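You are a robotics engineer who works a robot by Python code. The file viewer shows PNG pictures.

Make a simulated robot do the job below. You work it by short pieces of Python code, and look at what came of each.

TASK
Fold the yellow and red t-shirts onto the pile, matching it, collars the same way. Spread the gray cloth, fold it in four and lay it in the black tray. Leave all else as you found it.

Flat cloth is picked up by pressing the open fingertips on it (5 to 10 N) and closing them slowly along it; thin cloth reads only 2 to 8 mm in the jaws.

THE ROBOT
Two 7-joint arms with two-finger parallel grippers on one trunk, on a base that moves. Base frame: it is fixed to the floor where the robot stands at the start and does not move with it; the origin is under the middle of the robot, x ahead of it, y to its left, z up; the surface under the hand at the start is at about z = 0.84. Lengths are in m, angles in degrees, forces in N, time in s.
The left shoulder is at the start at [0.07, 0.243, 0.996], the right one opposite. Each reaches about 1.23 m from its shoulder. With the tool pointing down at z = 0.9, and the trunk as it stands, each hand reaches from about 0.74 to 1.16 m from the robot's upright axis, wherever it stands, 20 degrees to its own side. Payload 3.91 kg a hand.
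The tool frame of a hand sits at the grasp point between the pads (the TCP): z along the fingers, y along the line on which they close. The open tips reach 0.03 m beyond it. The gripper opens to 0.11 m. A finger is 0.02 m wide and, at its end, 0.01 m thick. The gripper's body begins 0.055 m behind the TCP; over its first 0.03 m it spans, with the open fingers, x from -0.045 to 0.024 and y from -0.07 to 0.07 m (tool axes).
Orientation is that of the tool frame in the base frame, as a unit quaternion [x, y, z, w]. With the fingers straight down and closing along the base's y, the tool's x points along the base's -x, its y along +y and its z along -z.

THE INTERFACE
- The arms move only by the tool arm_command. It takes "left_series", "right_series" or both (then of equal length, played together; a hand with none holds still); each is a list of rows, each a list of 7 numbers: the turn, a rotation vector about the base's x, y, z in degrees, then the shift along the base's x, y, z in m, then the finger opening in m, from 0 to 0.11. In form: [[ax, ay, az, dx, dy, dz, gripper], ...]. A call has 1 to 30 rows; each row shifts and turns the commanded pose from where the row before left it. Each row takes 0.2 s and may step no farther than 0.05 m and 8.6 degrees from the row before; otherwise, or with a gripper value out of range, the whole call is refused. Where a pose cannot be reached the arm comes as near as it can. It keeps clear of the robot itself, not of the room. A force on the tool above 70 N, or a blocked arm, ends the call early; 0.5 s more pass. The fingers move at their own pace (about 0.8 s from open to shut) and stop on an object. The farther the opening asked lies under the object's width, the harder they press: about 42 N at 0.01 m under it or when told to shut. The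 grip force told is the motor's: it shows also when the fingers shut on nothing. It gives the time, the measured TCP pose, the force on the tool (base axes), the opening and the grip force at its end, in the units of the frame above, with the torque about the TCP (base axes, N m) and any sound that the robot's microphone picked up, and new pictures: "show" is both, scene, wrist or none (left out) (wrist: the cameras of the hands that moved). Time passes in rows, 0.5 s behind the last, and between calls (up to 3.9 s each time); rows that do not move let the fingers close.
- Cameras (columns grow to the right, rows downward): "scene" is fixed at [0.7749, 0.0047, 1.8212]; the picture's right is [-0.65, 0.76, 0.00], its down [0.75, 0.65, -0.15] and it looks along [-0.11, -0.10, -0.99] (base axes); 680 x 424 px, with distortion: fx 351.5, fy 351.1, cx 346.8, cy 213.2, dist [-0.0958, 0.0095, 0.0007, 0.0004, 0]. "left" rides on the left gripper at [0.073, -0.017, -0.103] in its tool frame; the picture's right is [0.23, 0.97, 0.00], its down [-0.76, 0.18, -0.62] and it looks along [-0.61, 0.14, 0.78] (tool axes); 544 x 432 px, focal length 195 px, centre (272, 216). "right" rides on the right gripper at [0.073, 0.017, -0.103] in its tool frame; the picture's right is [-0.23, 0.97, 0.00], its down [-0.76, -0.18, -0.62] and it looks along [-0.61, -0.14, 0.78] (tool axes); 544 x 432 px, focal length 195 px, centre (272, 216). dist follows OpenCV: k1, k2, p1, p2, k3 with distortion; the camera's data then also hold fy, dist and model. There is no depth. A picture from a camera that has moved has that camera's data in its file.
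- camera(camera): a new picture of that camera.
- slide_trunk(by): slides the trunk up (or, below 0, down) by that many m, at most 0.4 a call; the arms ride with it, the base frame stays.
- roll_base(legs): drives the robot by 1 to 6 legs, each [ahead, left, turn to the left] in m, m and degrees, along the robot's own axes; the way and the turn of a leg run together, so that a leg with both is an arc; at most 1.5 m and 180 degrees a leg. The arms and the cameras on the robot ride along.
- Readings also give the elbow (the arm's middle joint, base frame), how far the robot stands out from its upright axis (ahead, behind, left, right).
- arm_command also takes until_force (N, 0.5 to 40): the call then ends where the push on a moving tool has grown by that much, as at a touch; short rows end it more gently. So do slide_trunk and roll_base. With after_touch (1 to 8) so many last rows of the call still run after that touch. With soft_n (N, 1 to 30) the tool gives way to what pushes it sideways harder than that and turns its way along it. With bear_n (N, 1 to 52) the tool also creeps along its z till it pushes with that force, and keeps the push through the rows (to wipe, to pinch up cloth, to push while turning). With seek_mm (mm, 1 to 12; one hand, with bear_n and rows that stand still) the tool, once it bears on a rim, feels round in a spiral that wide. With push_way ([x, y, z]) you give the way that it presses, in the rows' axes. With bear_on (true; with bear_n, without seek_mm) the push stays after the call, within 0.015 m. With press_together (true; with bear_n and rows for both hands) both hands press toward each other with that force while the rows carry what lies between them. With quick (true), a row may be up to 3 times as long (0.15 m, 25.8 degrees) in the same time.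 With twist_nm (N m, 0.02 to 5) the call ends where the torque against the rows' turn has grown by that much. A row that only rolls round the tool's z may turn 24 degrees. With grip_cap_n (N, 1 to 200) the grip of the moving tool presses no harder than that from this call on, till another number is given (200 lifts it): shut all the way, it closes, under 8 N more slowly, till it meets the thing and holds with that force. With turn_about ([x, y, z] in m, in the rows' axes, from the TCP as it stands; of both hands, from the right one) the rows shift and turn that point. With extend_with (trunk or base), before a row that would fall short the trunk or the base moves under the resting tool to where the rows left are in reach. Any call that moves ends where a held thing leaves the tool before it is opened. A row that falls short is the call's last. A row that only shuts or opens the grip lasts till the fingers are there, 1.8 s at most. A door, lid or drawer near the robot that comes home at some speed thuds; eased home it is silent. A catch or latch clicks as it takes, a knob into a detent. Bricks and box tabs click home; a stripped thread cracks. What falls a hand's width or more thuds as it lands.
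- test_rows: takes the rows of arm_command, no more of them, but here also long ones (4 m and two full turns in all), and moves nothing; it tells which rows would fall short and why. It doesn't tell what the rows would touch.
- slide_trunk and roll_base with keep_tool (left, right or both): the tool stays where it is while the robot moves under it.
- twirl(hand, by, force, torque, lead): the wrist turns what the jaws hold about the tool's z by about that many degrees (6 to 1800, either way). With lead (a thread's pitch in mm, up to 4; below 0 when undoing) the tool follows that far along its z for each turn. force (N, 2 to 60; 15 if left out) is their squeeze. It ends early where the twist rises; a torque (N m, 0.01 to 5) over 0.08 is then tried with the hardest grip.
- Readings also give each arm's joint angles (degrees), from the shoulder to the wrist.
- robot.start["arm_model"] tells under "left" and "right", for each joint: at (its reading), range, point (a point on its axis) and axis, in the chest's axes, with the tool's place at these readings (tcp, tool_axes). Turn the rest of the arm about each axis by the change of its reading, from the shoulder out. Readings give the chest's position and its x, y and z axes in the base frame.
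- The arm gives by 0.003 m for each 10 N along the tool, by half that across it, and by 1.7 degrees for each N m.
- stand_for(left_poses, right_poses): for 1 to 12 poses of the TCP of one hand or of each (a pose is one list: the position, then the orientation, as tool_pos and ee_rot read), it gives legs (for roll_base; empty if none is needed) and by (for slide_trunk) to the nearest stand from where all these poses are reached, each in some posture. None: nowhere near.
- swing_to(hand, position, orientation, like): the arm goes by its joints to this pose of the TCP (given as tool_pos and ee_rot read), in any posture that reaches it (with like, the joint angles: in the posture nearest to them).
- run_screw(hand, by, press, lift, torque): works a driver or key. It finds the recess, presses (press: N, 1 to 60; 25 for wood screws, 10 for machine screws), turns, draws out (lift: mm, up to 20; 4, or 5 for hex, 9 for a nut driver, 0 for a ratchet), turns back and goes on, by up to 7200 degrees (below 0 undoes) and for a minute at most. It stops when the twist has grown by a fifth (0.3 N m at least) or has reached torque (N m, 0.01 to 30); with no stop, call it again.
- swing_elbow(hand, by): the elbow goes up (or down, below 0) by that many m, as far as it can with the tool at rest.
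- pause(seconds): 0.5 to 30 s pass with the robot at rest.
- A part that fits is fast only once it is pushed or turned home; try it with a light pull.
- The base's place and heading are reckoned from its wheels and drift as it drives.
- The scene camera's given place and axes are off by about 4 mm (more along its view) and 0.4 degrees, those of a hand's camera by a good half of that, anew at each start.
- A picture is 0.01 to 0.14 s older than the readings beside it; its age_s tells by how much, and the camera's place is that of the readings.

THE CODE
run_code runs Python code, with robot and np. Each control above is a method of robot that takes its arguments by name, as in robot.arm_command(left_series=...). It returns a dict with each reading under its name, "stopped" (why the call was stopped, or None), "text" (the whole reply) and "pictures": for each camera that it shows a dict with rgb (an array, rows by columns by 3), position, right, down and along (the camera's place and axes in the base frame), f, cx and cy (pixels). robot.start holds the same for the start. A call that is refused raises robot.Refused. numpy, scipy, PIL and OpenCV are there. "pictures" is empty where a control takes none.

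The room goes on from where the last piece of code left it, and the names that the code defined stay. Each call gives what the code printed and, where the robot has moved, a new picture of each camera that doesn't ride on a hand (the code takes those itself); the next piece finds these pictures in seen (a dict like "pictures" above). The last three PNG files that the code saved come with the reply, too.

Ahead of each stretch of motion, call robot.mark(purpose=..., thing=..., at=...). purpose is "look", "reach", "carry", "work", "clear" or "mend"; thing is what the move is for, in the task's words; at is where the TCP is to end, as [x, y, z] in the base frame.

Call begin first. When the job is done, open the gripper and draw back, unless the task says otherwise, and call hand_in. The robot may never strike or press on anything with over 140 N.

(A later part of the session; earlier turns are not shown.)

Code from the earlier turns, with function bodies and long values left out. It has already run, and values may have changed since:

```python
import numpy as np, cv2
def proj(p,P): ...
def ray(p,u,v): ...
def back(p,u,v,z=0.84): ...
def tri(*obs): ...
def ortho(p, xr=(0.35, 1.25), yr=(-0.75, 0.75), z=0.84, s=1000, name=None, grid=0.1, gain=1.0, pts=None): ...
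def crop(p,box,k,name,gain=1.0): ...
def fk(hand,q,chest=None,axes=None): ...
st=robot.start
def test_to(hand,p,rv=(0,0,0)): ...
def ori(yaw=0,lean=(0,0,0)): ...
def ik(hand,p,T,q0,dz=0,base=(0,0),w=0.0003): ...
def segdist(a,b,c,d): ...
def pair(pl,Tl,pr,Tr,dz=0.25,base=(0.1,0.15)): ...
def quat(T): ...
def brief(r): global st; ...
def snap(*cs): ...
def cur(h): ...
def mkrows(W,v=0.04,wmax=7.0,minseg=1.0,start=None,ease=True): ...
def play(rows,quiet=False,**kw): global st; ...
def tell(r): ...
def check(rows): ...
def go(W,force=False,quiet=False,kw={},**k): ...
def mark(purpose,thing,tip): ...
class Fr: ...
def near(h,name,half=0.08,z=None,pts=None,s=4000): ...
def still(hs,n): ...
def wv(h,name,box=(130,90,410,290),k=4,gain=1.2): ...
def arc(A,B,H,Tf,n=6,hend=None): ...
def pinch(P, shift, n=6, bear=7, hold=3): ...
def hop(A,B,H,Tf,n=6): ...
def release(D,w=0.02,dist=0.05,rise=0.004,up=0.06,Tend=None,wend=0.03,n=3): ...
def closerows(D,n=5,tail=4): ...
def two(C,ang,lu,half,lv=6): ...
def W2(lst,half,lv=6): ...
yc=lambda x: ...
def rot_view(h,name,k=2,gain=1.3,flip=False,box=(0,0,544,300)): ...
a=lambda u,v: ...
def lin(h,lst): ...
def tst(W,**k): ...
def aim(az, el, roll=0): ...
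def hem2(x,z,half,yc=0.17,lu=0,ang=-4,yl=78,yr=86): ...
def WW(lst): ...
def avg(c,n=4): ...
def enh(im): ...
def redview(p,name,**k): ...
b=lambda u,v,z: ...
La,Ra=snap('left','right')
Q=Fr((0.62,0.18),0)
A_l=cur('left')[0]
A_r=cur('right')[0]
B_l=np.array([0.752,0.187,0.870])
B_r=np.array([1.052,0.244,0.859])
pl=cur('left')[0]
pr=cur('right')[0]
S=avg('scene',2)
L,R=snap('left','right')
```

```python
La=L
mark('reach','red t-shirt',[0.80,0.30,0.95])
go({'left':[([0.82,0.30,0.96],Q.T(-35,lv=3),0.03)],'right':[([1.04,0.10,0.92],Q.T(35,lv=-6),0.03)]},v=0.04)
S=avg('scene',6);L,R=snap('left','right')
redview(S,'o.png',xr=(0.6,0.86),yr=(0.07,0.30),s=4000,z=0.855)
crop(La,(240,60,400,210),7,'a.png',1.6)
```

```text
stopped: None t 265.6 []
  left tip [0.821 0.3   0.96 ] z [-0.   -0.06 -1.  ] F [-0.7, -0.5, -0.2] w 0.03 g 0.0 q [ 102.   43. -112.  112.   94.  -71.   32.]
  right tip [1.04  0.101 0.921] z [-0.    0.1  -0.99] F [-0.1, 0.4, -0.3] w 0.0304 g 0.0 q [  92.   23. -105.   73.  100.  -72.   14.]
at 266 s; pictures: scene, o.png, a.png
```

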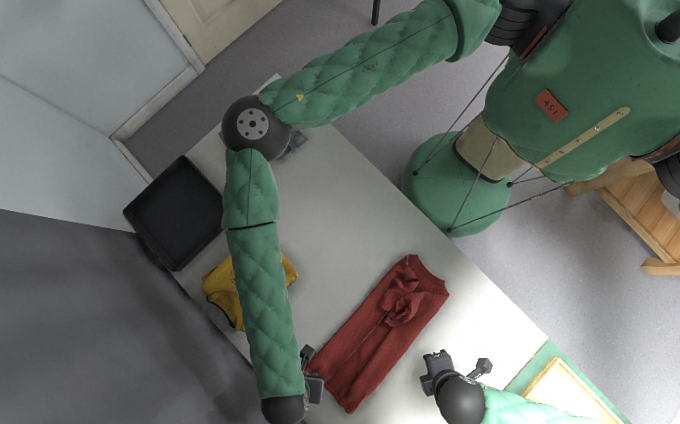

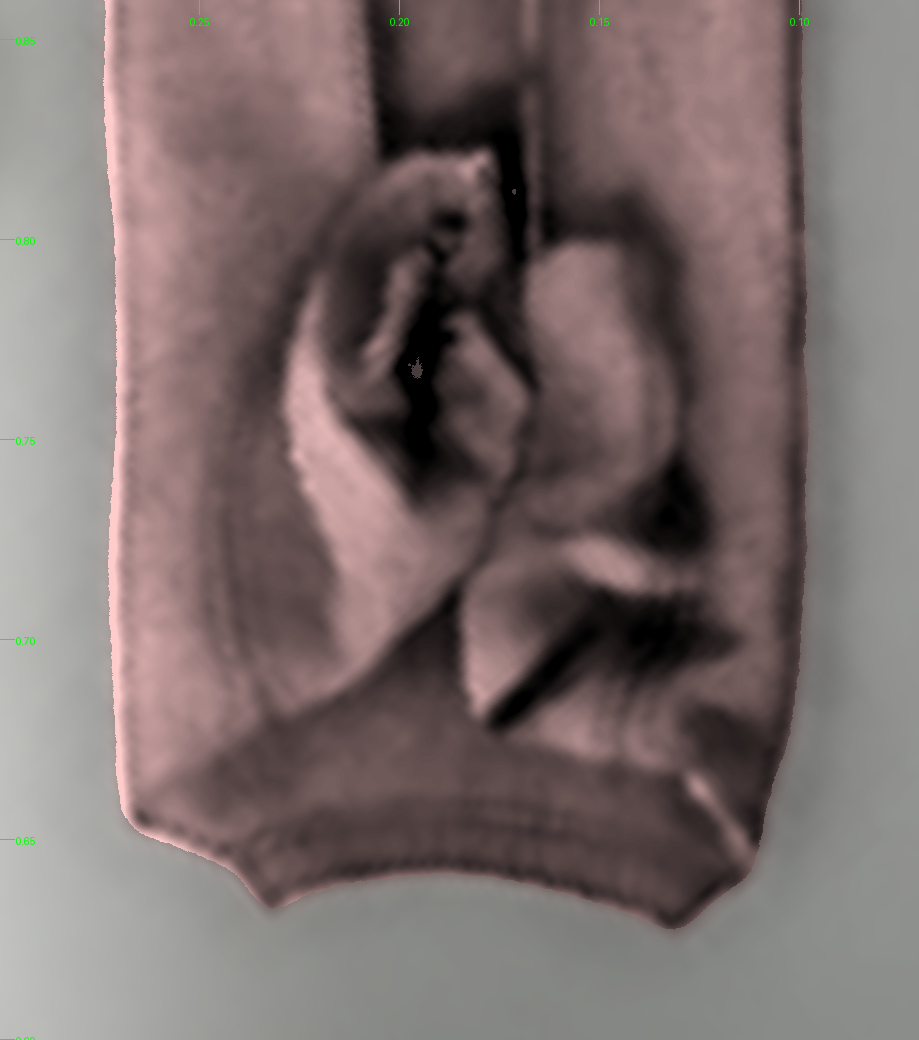

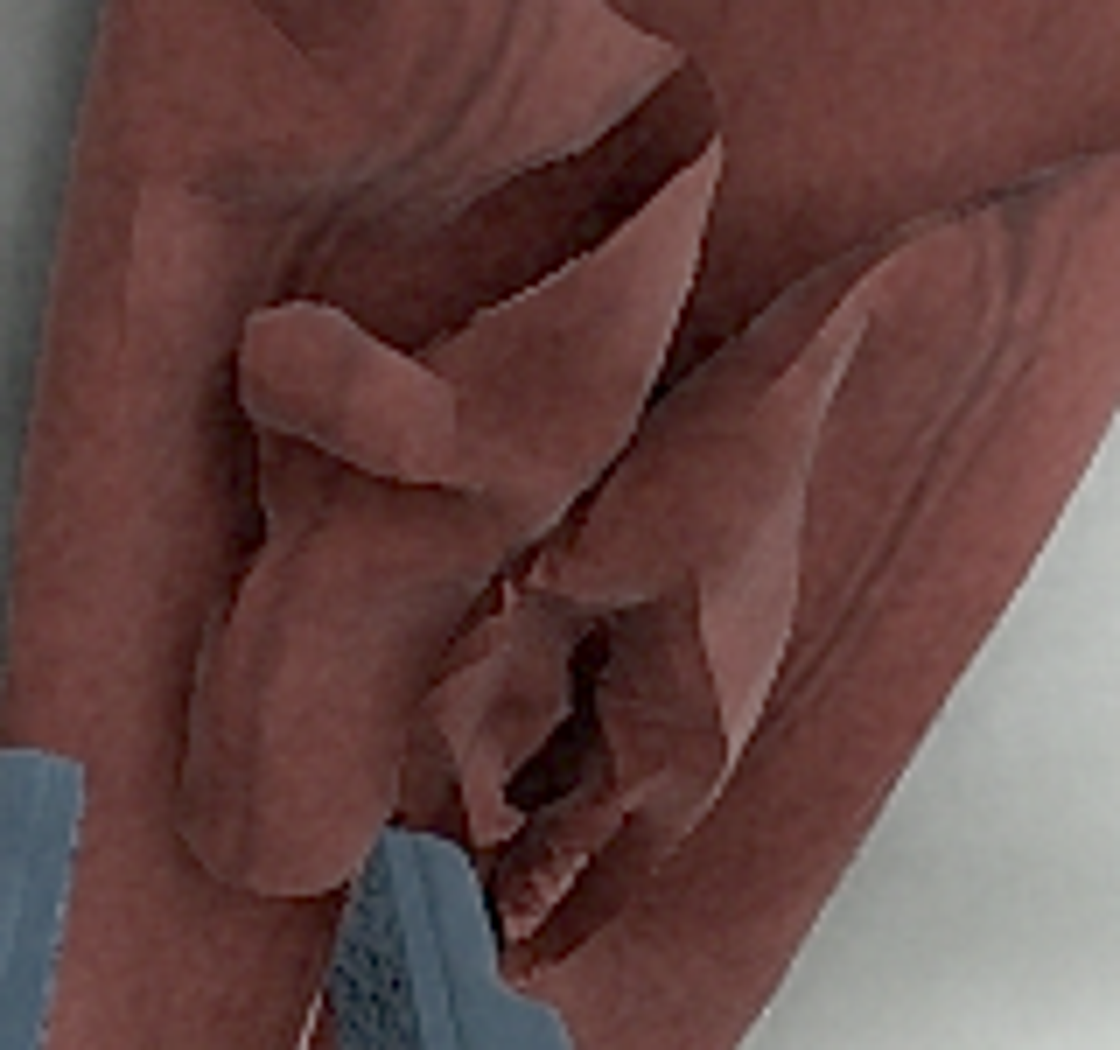

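```python
def so(c,r,xr=(0.6,0.86),yr=(0.07,0.30),s=4000,z=0.855):
    u,v=proj(S,np.array([xr[1]-r/s,yr[1]-c/s,z])); return (S,u,v)
a=lambda u,v:(La,240+u/7,60+v/7)
print('corner',tri(so(492,728),a(690,58)))
print('Rcuff end',tri(so(590,243),a(280,895)))
print('L ridge',tri(so(310,290),a(730,780)))
print('L tip',tri(so(462,315),a(495,845)))
print('L tip2',tri(so(525,400),a(425,705)))
print('R tip',tri(so(700,575),a(248,325)))
print('collar tip',tri(so(272,910),(La,823/2,44/2)), 'shoulder', tri(so(125,820),(La,848/2,133/2)))
```

```text
corner (array([0.672, 0.183, 0.827]), [array([ 0.9, -0.7]), array([-1.9,  3.5])])
Rcuff end (array([0.801, 0.151, 0.851]), [array([-1. , -0.3]), array([ 2.1, -0.4])])
L ridge (array([0.78 , 0.232, 0.839]), [array([ 3.4, -0.8]), array([-6.1,  4.1])])
L tip (array([0.782, 0.183, 0.859]), [array([-0.4,  0. ]), array([ 0.8, -0.3])])
L tip2 (array([0.762, 0.168, 0.848]), [array([-1., -0.]), array([ 2.1, -0.9])])
R tip (array([0.715, 0.128, 0.824]), [array([-0.4, -0. ]), array([ 1. , -0.4])])
collar tip (array([0.626, 0.236, 0.834]), [array([ 0.7, -1.3]), array([-2.4,  6. ])]) shoulder (array([0.65 , 0.274, 0.836]), [array([ 0.6, -0.8]), array([-2.1,  3.3])])
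at 266 s; pictures: none, as the robot has not moved
```

```python
print(proj(L,[0.76,0.19,0.86]))
crop(L,(60,60,260,260),5,'a.png',1.5)
```

```text
[167.585 123.702]
at 266 s; pictures: a.png
```

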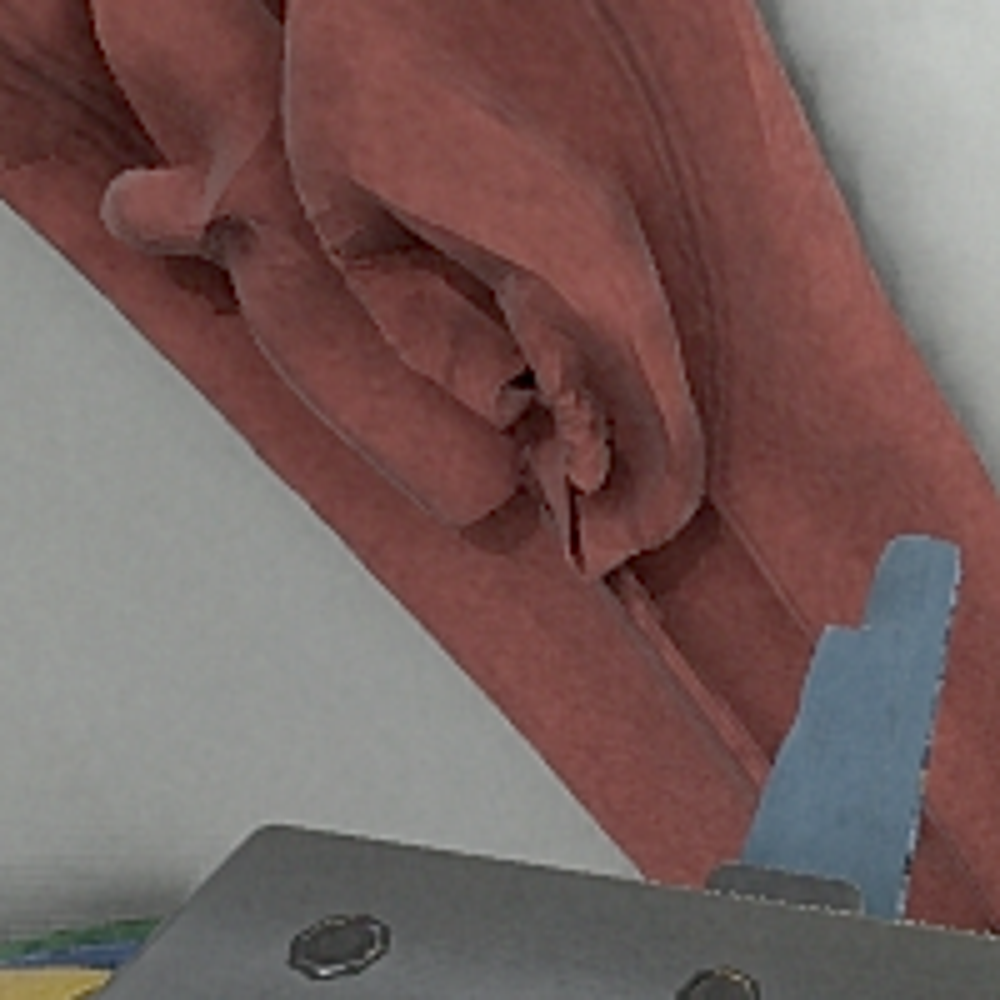

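```python
b=lambda u,v:(L,60+u/5,60+v/5)
print('L tip',tri(so(462,315),b(510,420)), tri(a(495,845),b(510,420)))
print('L lower corner',tri(so(485,155),b(588,578)))
print('R tip',tri(so(700,575),b(105,205)), tri(a(248,325),b(105,205)))
print('Rcuff end',tri(so(620,248),b(450,525)))
print('L ridge',tri(so(300,370),b(570,285)))
print('armpit',tri(so(375,160),b(712,505)))
```

```text
L tip (array([0.778, 0.18 , 0.877]), [array([ 0.7, -1.1]), array([2.3, 2.8])]) (array([0.776, 0.175, 0.871]), [array([ 0.3, -0.5]), array([0.2, 0.6])])
L lower corner (array([0.816, 0.173, 0.88 ]), [array([ 0.6, -1.4]), array([2.5, 2.6])])
R tip (array([0.713, 0.124, 0.869]), [array([ 1.1, -1. ]), array([3.5, 4.3])]) (array([0.709, 0.117, 0.862]), [array([ 0.6, -1.3]), array([0.7, 1.3])])
Rcuff end (array([0.794, 0.142, 0.871]), [array([ 0.7, -1.2]), array([2.3, 2.4])])
L ridge (array([0.762, 0.217, 0.887]), [array([ 1.3, -1.7]), array([3.9, 5.8])])
armpit (array([0.816, 0.204, 0.862]), [array([ 0.6, -1.5]), array([2.4, 2.7])])
at 266 s; pictures: none, as the robot has not moved
```

```python
Q=Fr((0.625,0.182),-1.0)
TL=Q.T(-90,lv=4);TR=Q.T(90,lv=-4)
mark('reach','red t-shirt',[1.04,0.247,0.845])
go({'left':[([0.98,0.28,0.93],Q.T(-80,lv=4),0.03),([1.044,0.248,0.882],TL,0.03)],'right':[([1.035,0.10,0.905],Q.T(80,lv=-4),0.03),([1.034,0.108,0.882],TR,0.03)]},v=[0.04,0.03])
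L,R=snap('left','right')
near('left','ol.png',z=0.847);near('right','or.png',z=0.846)
```

```text
stopped: None t 268.5 []
  left tip [1.043 0.247 0.881] z [-0.   -0.07 -1.  ] F [-0.8, -0.1, 0.2] w 0.03 g 0.2 q [  91.   25. -107.   74.   98.  -71.  -44.]
  right tip [1.034 0.108 0.882] z [-0.    0.07 -1.  ] F [0.3, 0.1, -0.5] w 0.0304 g 0.1 q [  90.   22. -105.   73.   96.  -72.  -39.]
at 268 s; pictures: scene, ol.png, or.png
```

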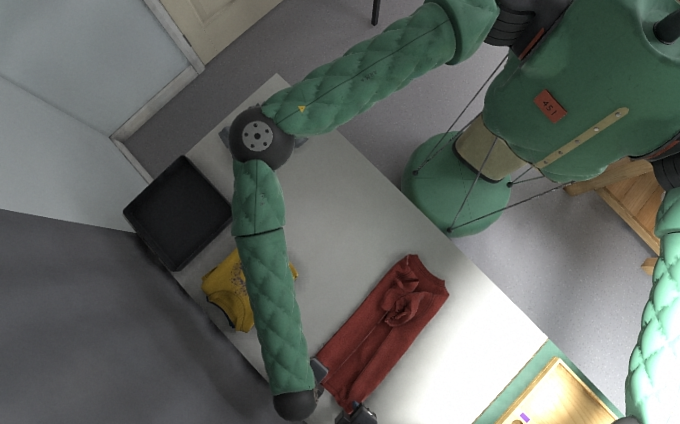

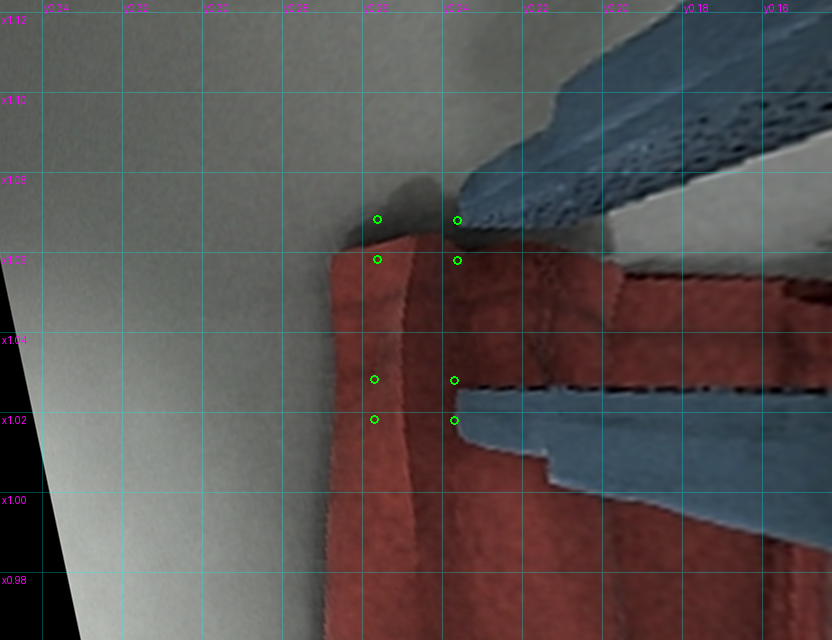

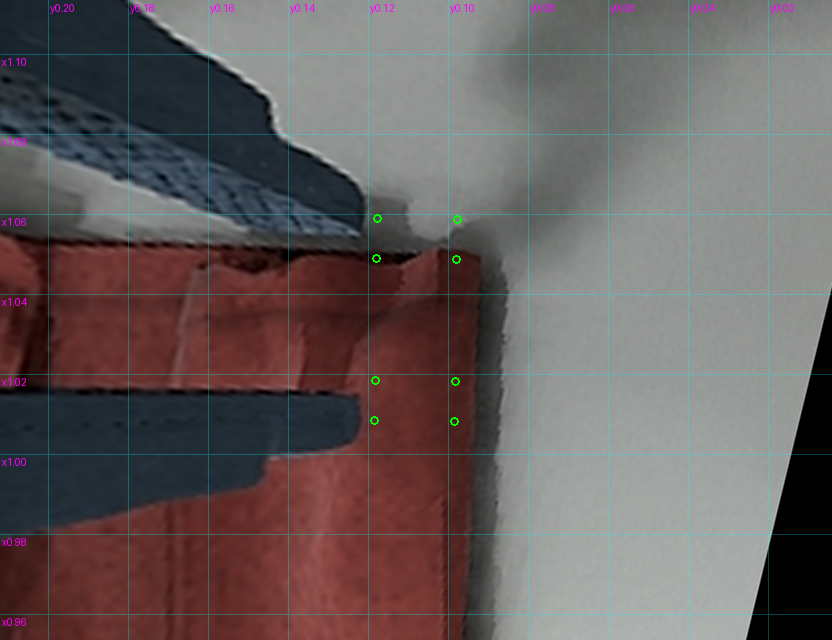

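```python
r=pinch({'left':([1.040,0.250,0.850],TL),'right':([1.030,0.109,0.849],TR)},{'left':-Q.u*0.012,'right':-Q.u*0.012},n=5)
assert st['left_gripper_width']>0.0012 and st['right_gripper_width']>0.0012
A_l=cur('left')[0];A_r=cur('right')[0]
prof=[(0.03,0.04),(0.10,0.113),(0.155,0.163),(0.197,0.172),(0.245,0.148),(0.30,0.095),(0.335,0.06)]
mark('work','red t-shirt',A_l-Q.u*0.36+[0,0,0.025])
go({'left':[(A_l-Q.u*a*1.01+[0,0,b],Q.T(-90,lv=4,lu=-20*a/0.335),None) for a,b in prof],'right':[(A_r-Q.u*a*0.995+[0,0,b],Q.T(90,lv=-4,lu=-20*a/0.335),None) for a,b in prof]},v=0.032)
S=avg('scene',2);L,R=snap('left','right')
wv('left','ol.png',(0,0,544,330),2,1.3);wv('right','or.png',(0,0,544,330),2,1.3)
ortho(S,xr=(0.55,0.95),yr=(0.0,0.4),s=2000,name='o.png',grid=0.05,gain=1.2,z=0.85)
```

```text
pressed [('left', array([1.041, 0.25 , 0.844]), [-1.6, 1.8, 6.1]), ('right', array([1.03 , 0.11 , 0.844]), [-0.5, -1.1, 7.2])]
stopped: None t 273.7 []
  left tip [1.029 0.249 0.844] z [ 0.   -0.08 -1.  ] F [0.9, -0.1, 7.4] w 0.0031 g 39.8 q [  89.   26. -108.   75.   97.  -68.  -43.]
  right tip [1.019 0.11  0.844] z [ 0.    0.08 -1.  ] F [1.1, 0.9, 4.7] w 0.0023 g 29.4 q [  88.   22. -106.   75.   94.  -70.  -37.]
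stopped: None t 278.3 []
  left tip [0.69  0.256 0.901] z [ 0.34 -0.07 -0.94] F [-0.7, 0.3, 0.1] w 0.0027 g 39.6 q [  96.   44. -116.  135.   56.  -69.    8.]
  right tip [0.685 0.115 0.901] z [ 0.34  0.06 -0.94] F [0.5, 0.2, -0.3] w 0.0023 g 29.2 q [  95.   34. -113.  132.   57.  -73.   16.]
at 279 s; pictures: scene, ol.png, or.png, o.png
```

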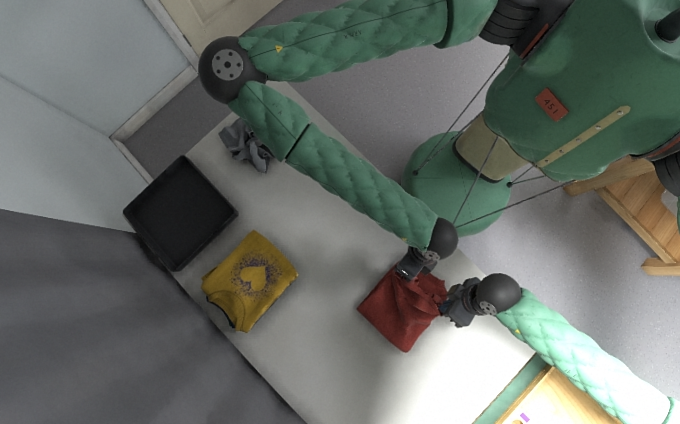

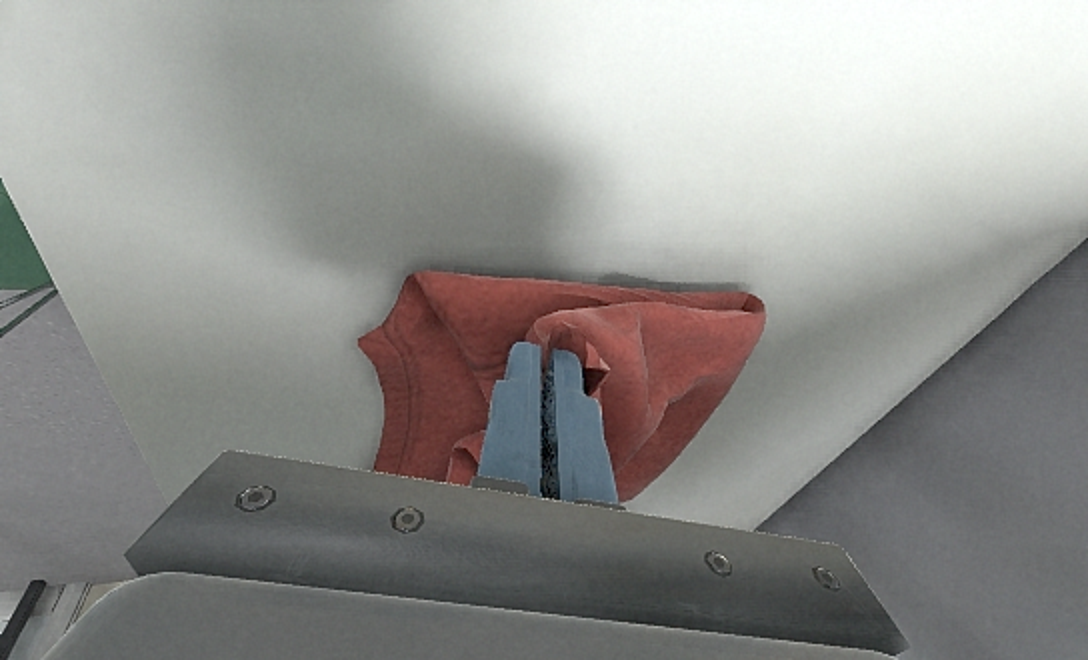

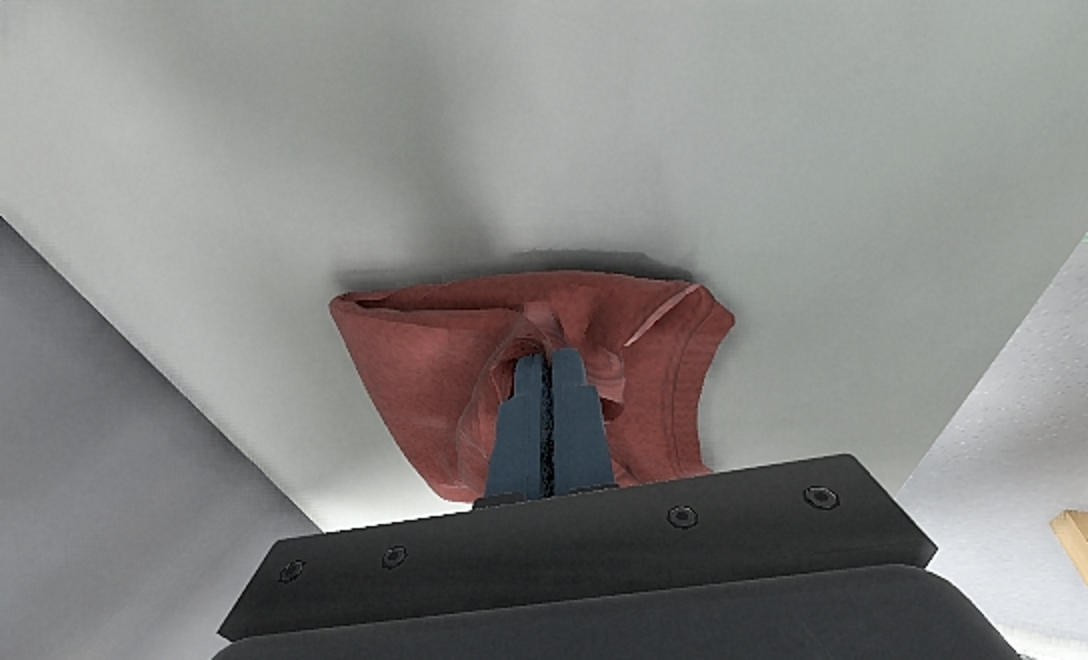

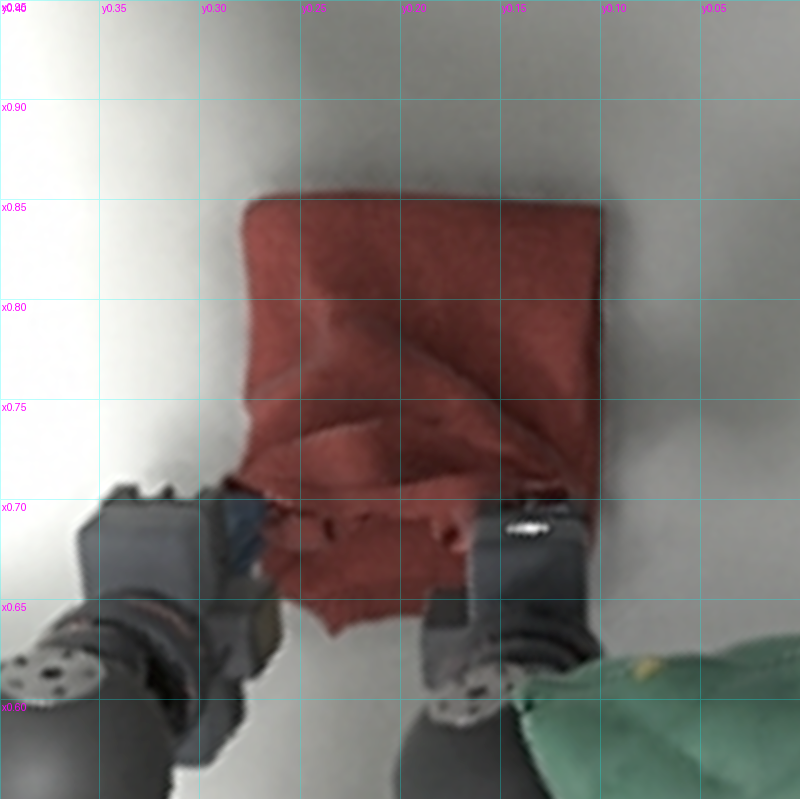

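```python
go({'left':[([0.662,0.256,0.882],None,None),([0.642,0.255,0.868],Q.T(-90,lv=4,lu=-22),None)],'right':[([0.657,0.115,0.882],None,None),([0.637,0.114,0.868],Q.T(90,lv=-4,lu=-22),None)]},v=0.018)
S=avg('scene',2);L,R=snap('left','right')
wv('left','ol.png',(100,50,444,280),3,1.3);wv('right','or.png',(100,50,444,280),3,1.3)
ortho(S,xr=(0.55,0.95),yr=(0.0,0.4),s=2000,name='o.png',grid=0.05,gain=1.2,z=0.85)
```

```text
stopped: None t 283.7 []
  left tip [0.642 0.255 0.868] z [ 0.37 -0.07 -0.93] F [-0.4, 0.0, 0.0] w 0.0027 g 39.6 q [  92.   44. -118.  139.   46.  -72.   15.]
  right tip [0.637 0.115 0.868] z [ 0.38  0.06 -0.92] F [0.5, 0.5, -0.5] w 0.0023 g 29.3 q [  91.   33. -116.  137.   48.  -76.   24.]
at 284 s; pictures: scene, ol.png, or.png, o.png
```

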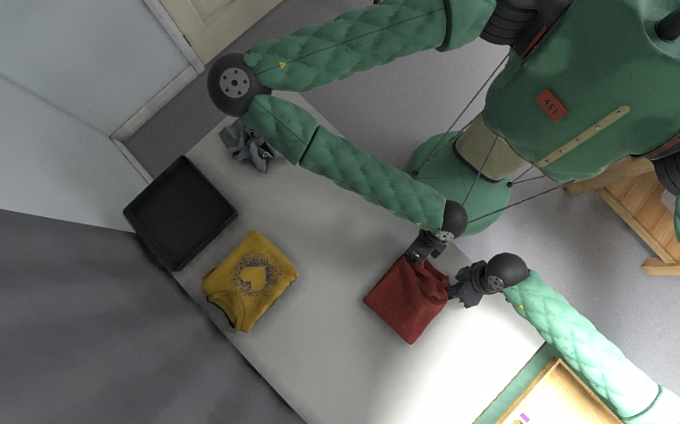

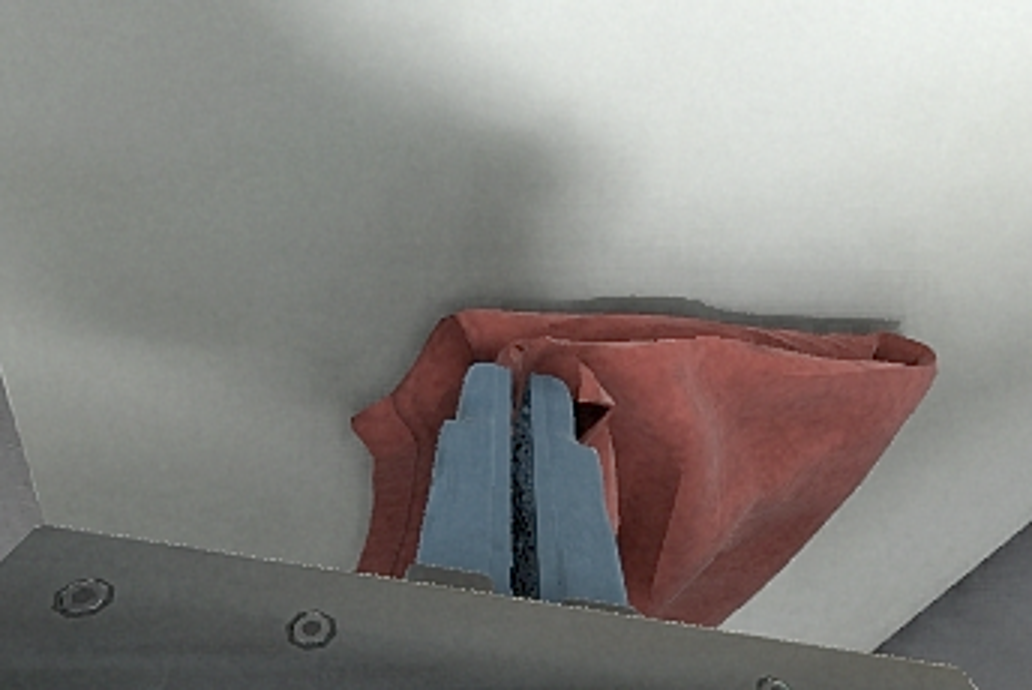

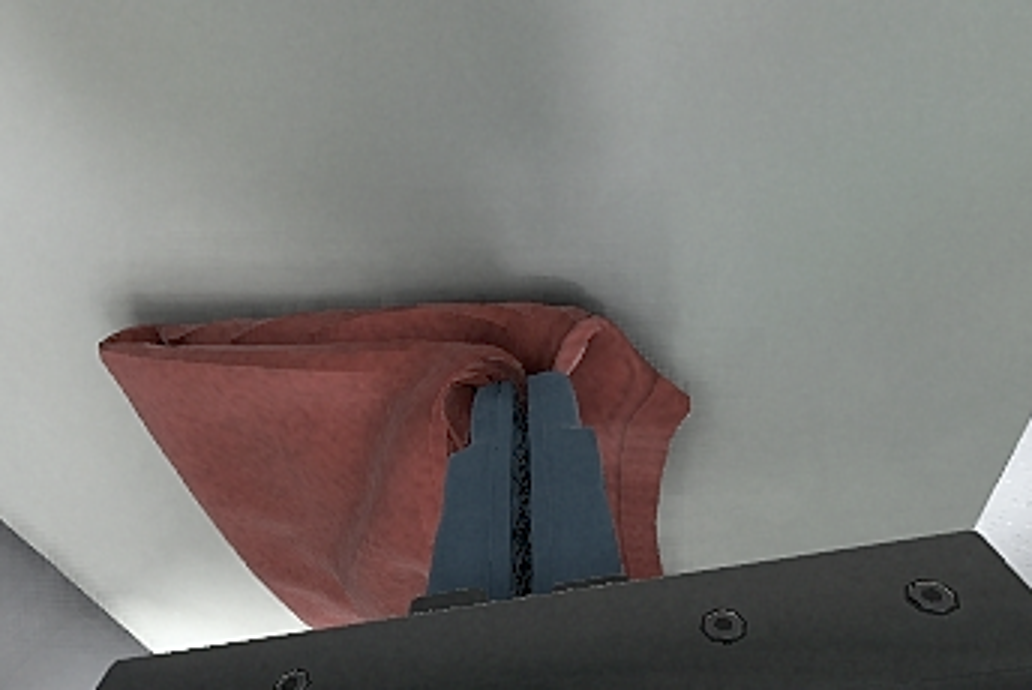

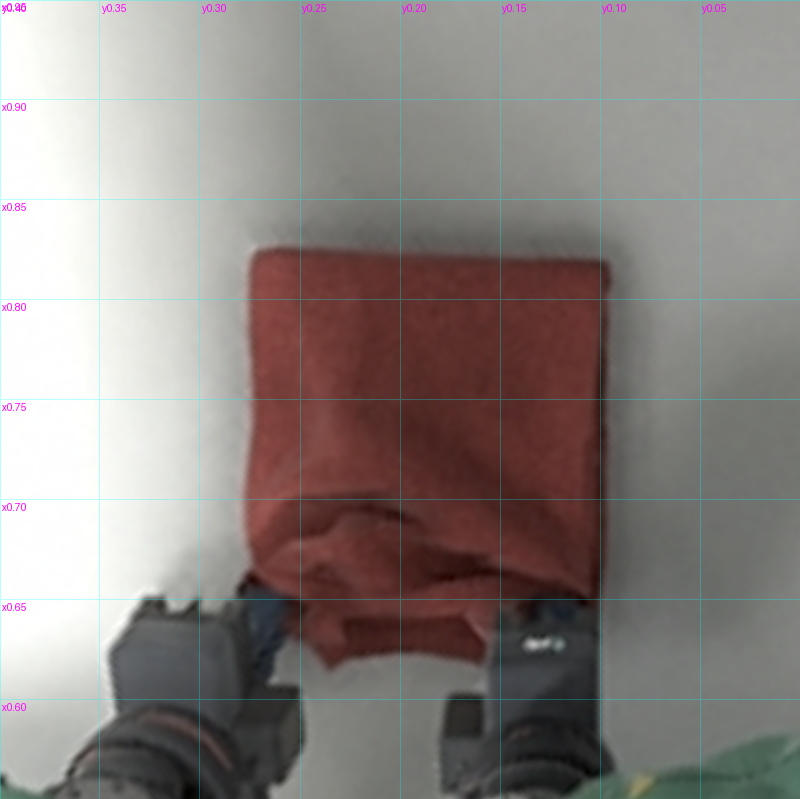

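```python
pl=cur('left')[0];pr=cur('right')[0]
mark('clear','red t-shirt',pl+[-0.04,0,0.06])
TLa=Q.T(-90,lv=4,lu=-8);TRa=Q.T(90,lv=-4,lu=-8);TLb=Q.T(-90,lv=4,lu=2);TRb=Q.T(90,lv=-4,lu=2)
rows={h+'_series':[[0,0,0,0,0,0,0.018]]*3 for h in('left','right')}
start={h:(*cur(h),0.018) for h in('left','right')}
def st_(p,Ta,Tb,s): return [(p+[-0.025,0,-0.007],Ta,None),(p+[-0.042,0,-0.016],Tb,None),(p+[-0.044,0,0.02],Tb,None),(p+[0.02,s*0.02,0.085],Tb,0.036)]
r2=mkrows({'left':st_(pl,TLa,TLb,1),'right':st_(pr,TRa,TRb,-1)},v=[0.012,0.01,0.025,0.035],start=start,ease=False)
rows={k:rows[k]+r2[k] for k in rows}
assert check(rows); play(rows)
S=avg('scene',4);L,R=snap('left','right')
wv('left','ol.png',(100,50,444,280),3,1.3);wv('right','or.png',(100,50,444,280),3,1.3)
ortho(S,xr=(0.55,0.95),yr=(0.0,0.4),s=2000,name='o.png',grid=0.05,gain=1.2,z=0.85)
```

```text
stopped: None t 292.0 []
  left tip [0.662 0.275 0.953] z [-0.04 -0.07 -1.  ] F [-0.8, 0.4, 0.1] w 0.0359 g 0.3 q [ 102.   47. -112.  131.   90.  -71.   -9.]
  right tip [0.657 0.093 0.953] z [-0.04  0.07 -1.  ] F [-0.2, -0.4, -0.5] w 0.0363 g 0.0 q [  98.   39. -108.  129.   89.  -72.   -0.]
at 292 s; pictures: scene, ol.png, or.png, o.png
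```

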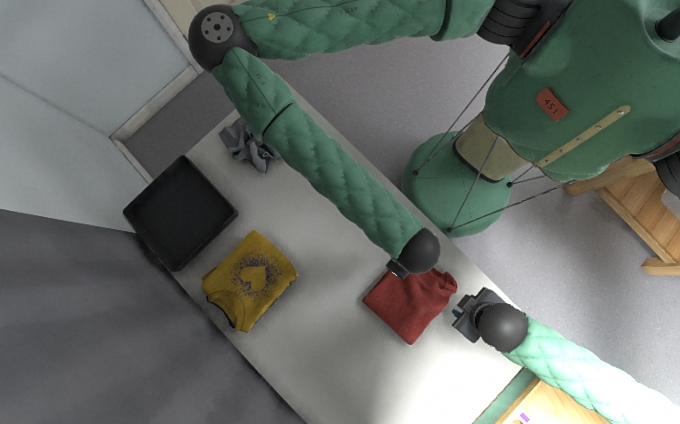

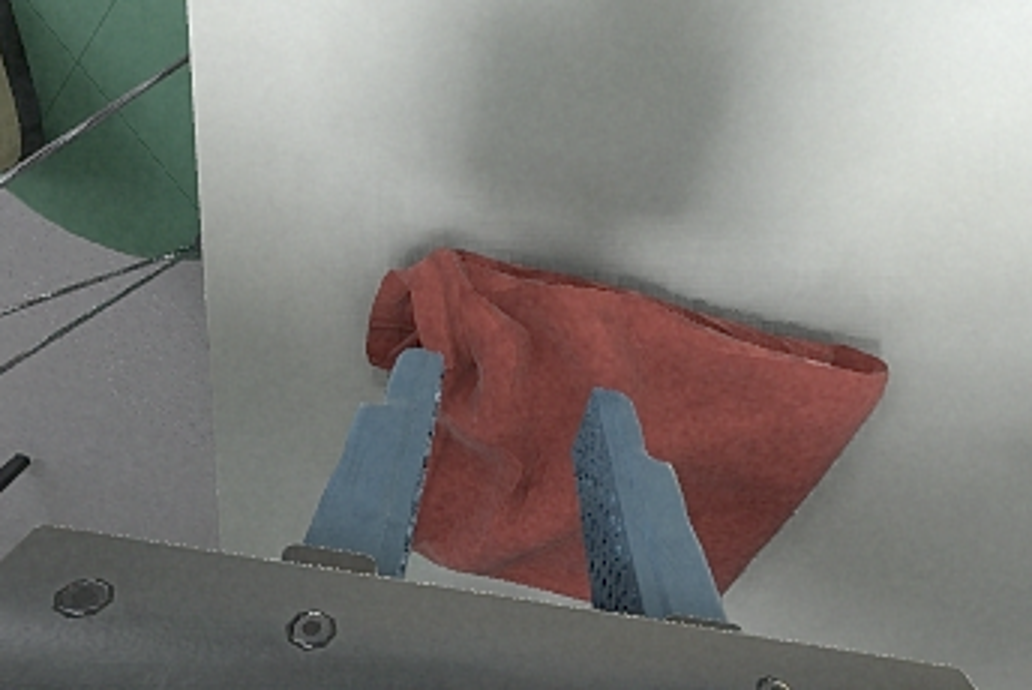

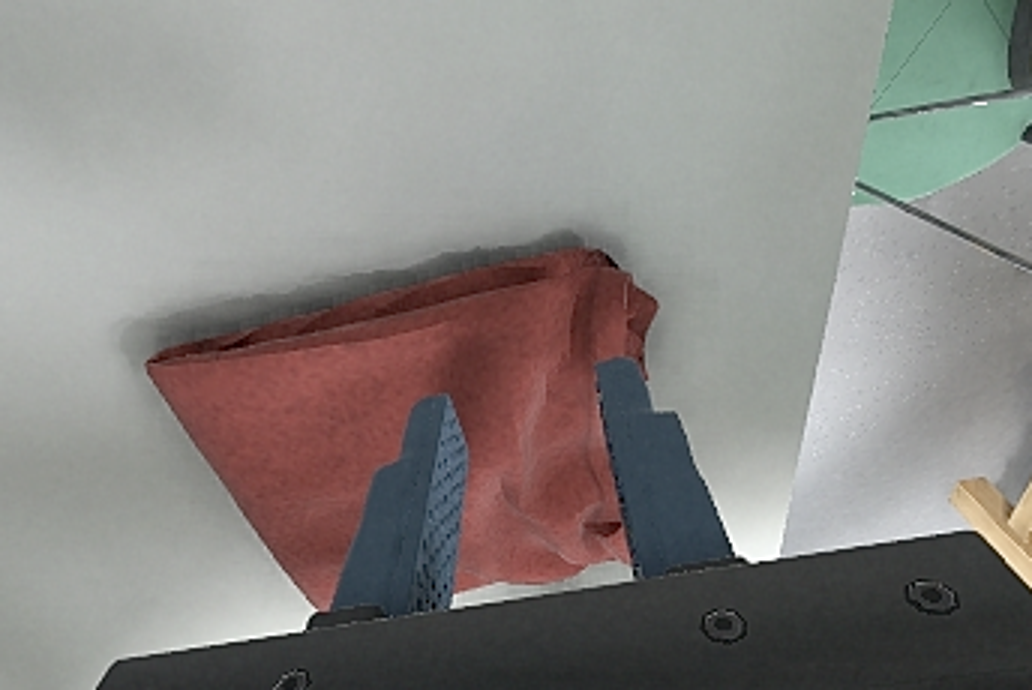

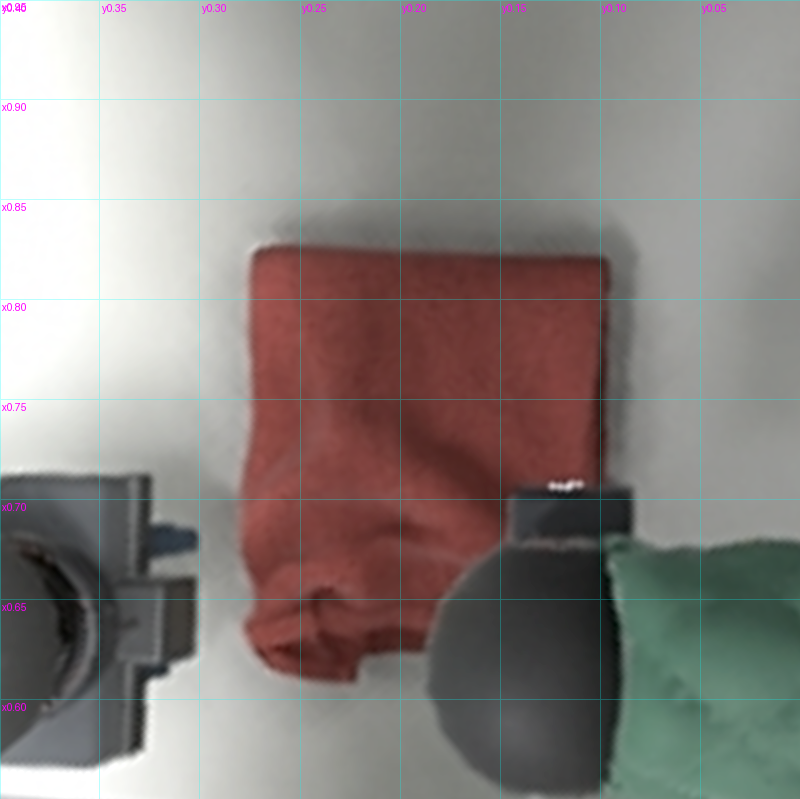

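```python
Q5=Fr((0.819,0.181),-1.6)
TL=Q5.T(-90,lu=8,lv=6);TR=Q5.T(90,lu=8,lv=-6)
mark('reach','red t-shirt',Q5.p(-0.02,0.062,0.008))
go({'left':[([0.77,0.255,0.935],TL,0.036),(Q5.p(-0.014,0.063,0.05),TL,0.036)],'right':[([0.77,0.11,0.935],TR,0.036),(Q5.p(-0.014,-0.063,0.05),TR,0.036)]},v=[0.04,0.03])
S=avg('scene',4);L,R=snap('left','right')
near('left','ol.png',z=0.851);near('right','or.png',z=0.851)
ortho(S,xr=(0.55,0.95),yr=(0.0,0.4),s=2000,name='o.png',grid=0.05,gain=1.2,z=0.85)
```

```text
stopped: None t 294.0 []
  left tip [0.806 0.244 0.889] z [-0.14 -0.1  -0.99] F [-0.6, 0.0, -0.1] w 0.0359 g 0.0 q [  95.   38. -111.  107.   98.  -70.  -26.]
  right tip [0.803 0.118 0.889] z [-0.13  0.11 -0.99] F [-0.1, 0.0, -0.4] w 0.0363 g 0.0 q [  92.   32. -107.  106.   96.  -70.  -18.]
at 294 s; pictures: scene, ol.png, or.png, o.png
```

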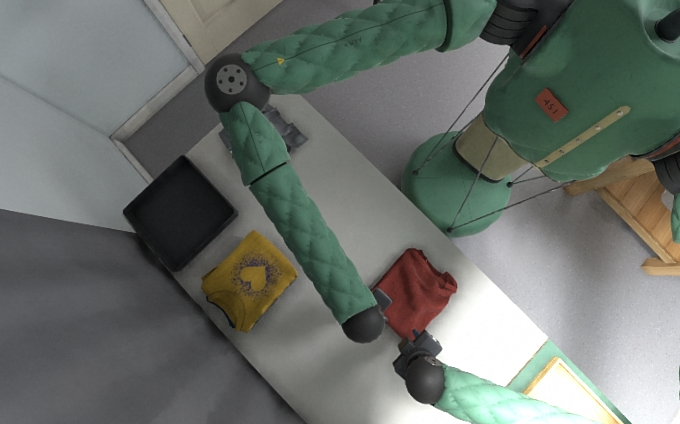

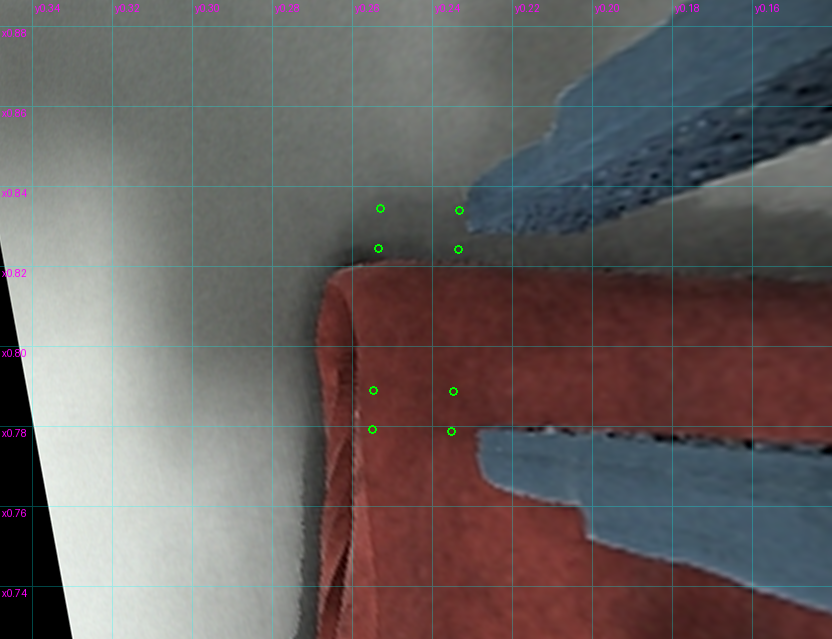

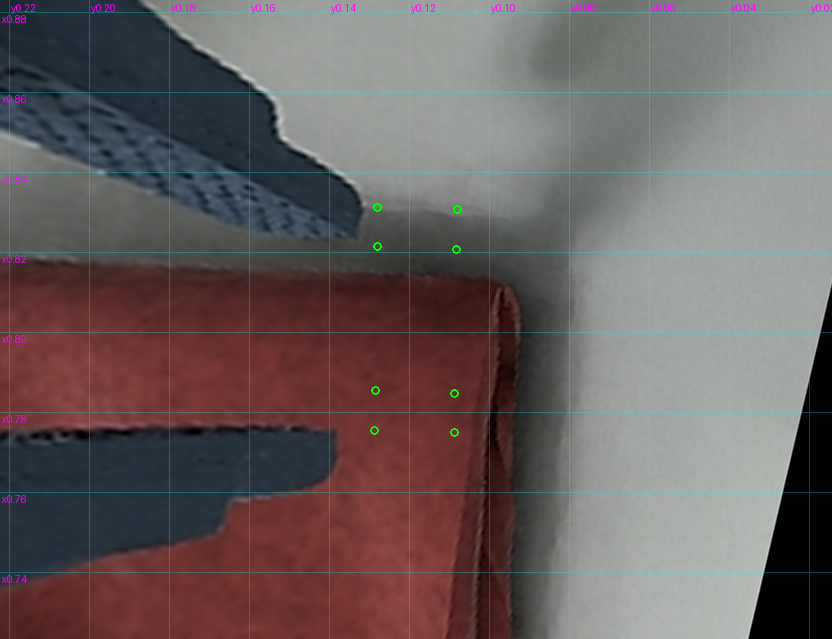

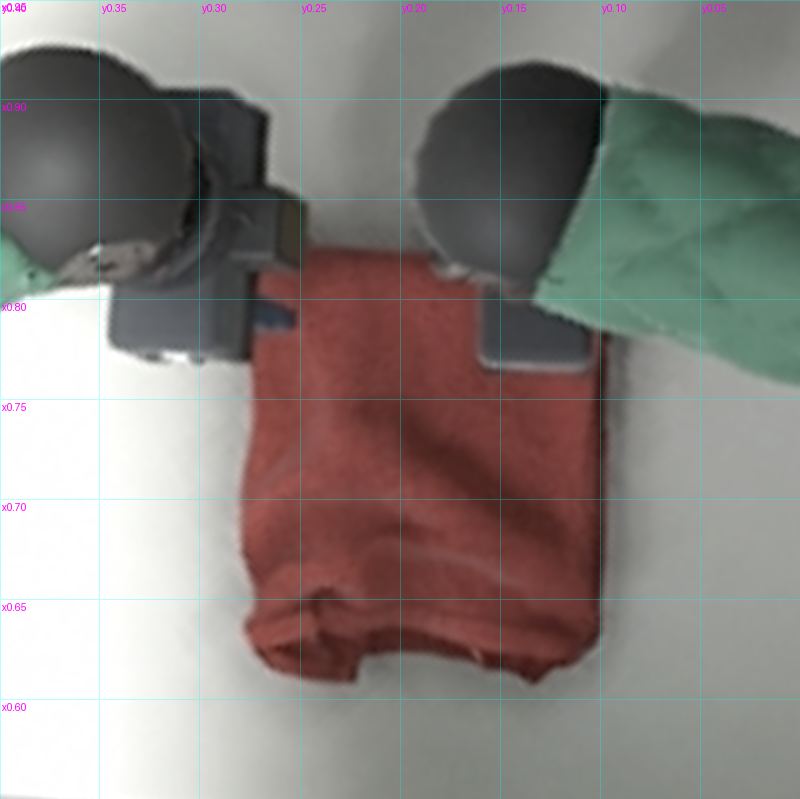

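```python
r=pinch({'left':([0.806,0.243,0.850],TL),'right':([0.800,0.118,0.850],TR)},{'left':-Q5.u*0.011,'right':-Q5.u*0.011},n=6)
assert st['left_gripper_width']>0.004 and st['right_gripper_width']>0.004
half=np.linalg.norm(cur('left')[0]-cur('right')[0])/2; print(half)
W=W2([([0.785,0.181,0.90],-2.5,4),([0.78,0.175,1.0],-2.5,-5),([0.86,0.115,1.115],-3,-15),([1.0,-0.07,1.155],-3,-24),([1.07,-0.172,1.14],-3,-28)],half)
mark('carry','red t-shirt',[0.89,-0.103,0.93])
go(W,v=0.032)
S,L,R=snap('scene','left','right')
wv('left','ol.png',(0,0,544,330),2,1.3);wv('right','or.png',(0,0,544,330),2,1.3)
```

```text
pressed [('left', array([0.805, 0.242, 0.845]), [0.1, -0.4, 6.2]), ('right', array([0.8  , 0.12 , 0.845]), [0.6, -1.1, 7.2])]
stopped: None t 298.7 []
  left tip [0.795 0.243 0.847] z [-0.14 -0.1  -0.99] F [0.9, -0.8, 6.8] w 0.007 g 31.5 q [  91.   38. -111.  107.   94.  -67.  -25.]
  right tip [0.789 0.12  0.848] z [-0.14  0.11 -0.98] F [2.0, 0.3, 6.9] w 0.0086 g 8.8 q [  89.   32. -108.  106.   93.  -69.  -17.]
0.061193629518698736
stopped: None t 304.5 []
  left tip [ 1.073 -0.111  1.137] z [ 0.46 -0.12 -0.88] F [-1.0, -0.1, -0.1] w 0.0066 g 29.8 q [ 104.   -1. -101.   64.   84.  -67.  -25.]
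  right tip [ 1.067 -0.234  1.137] z [ 0.47  0.07 -0.88] F [0.2, 0.5, -0.1] w 0.0078 g 5.5 q [ 104.   53. -101.   89.   85.  -65.  -49.]
at 305 s; pictures: scene, ol.png, or.png
```

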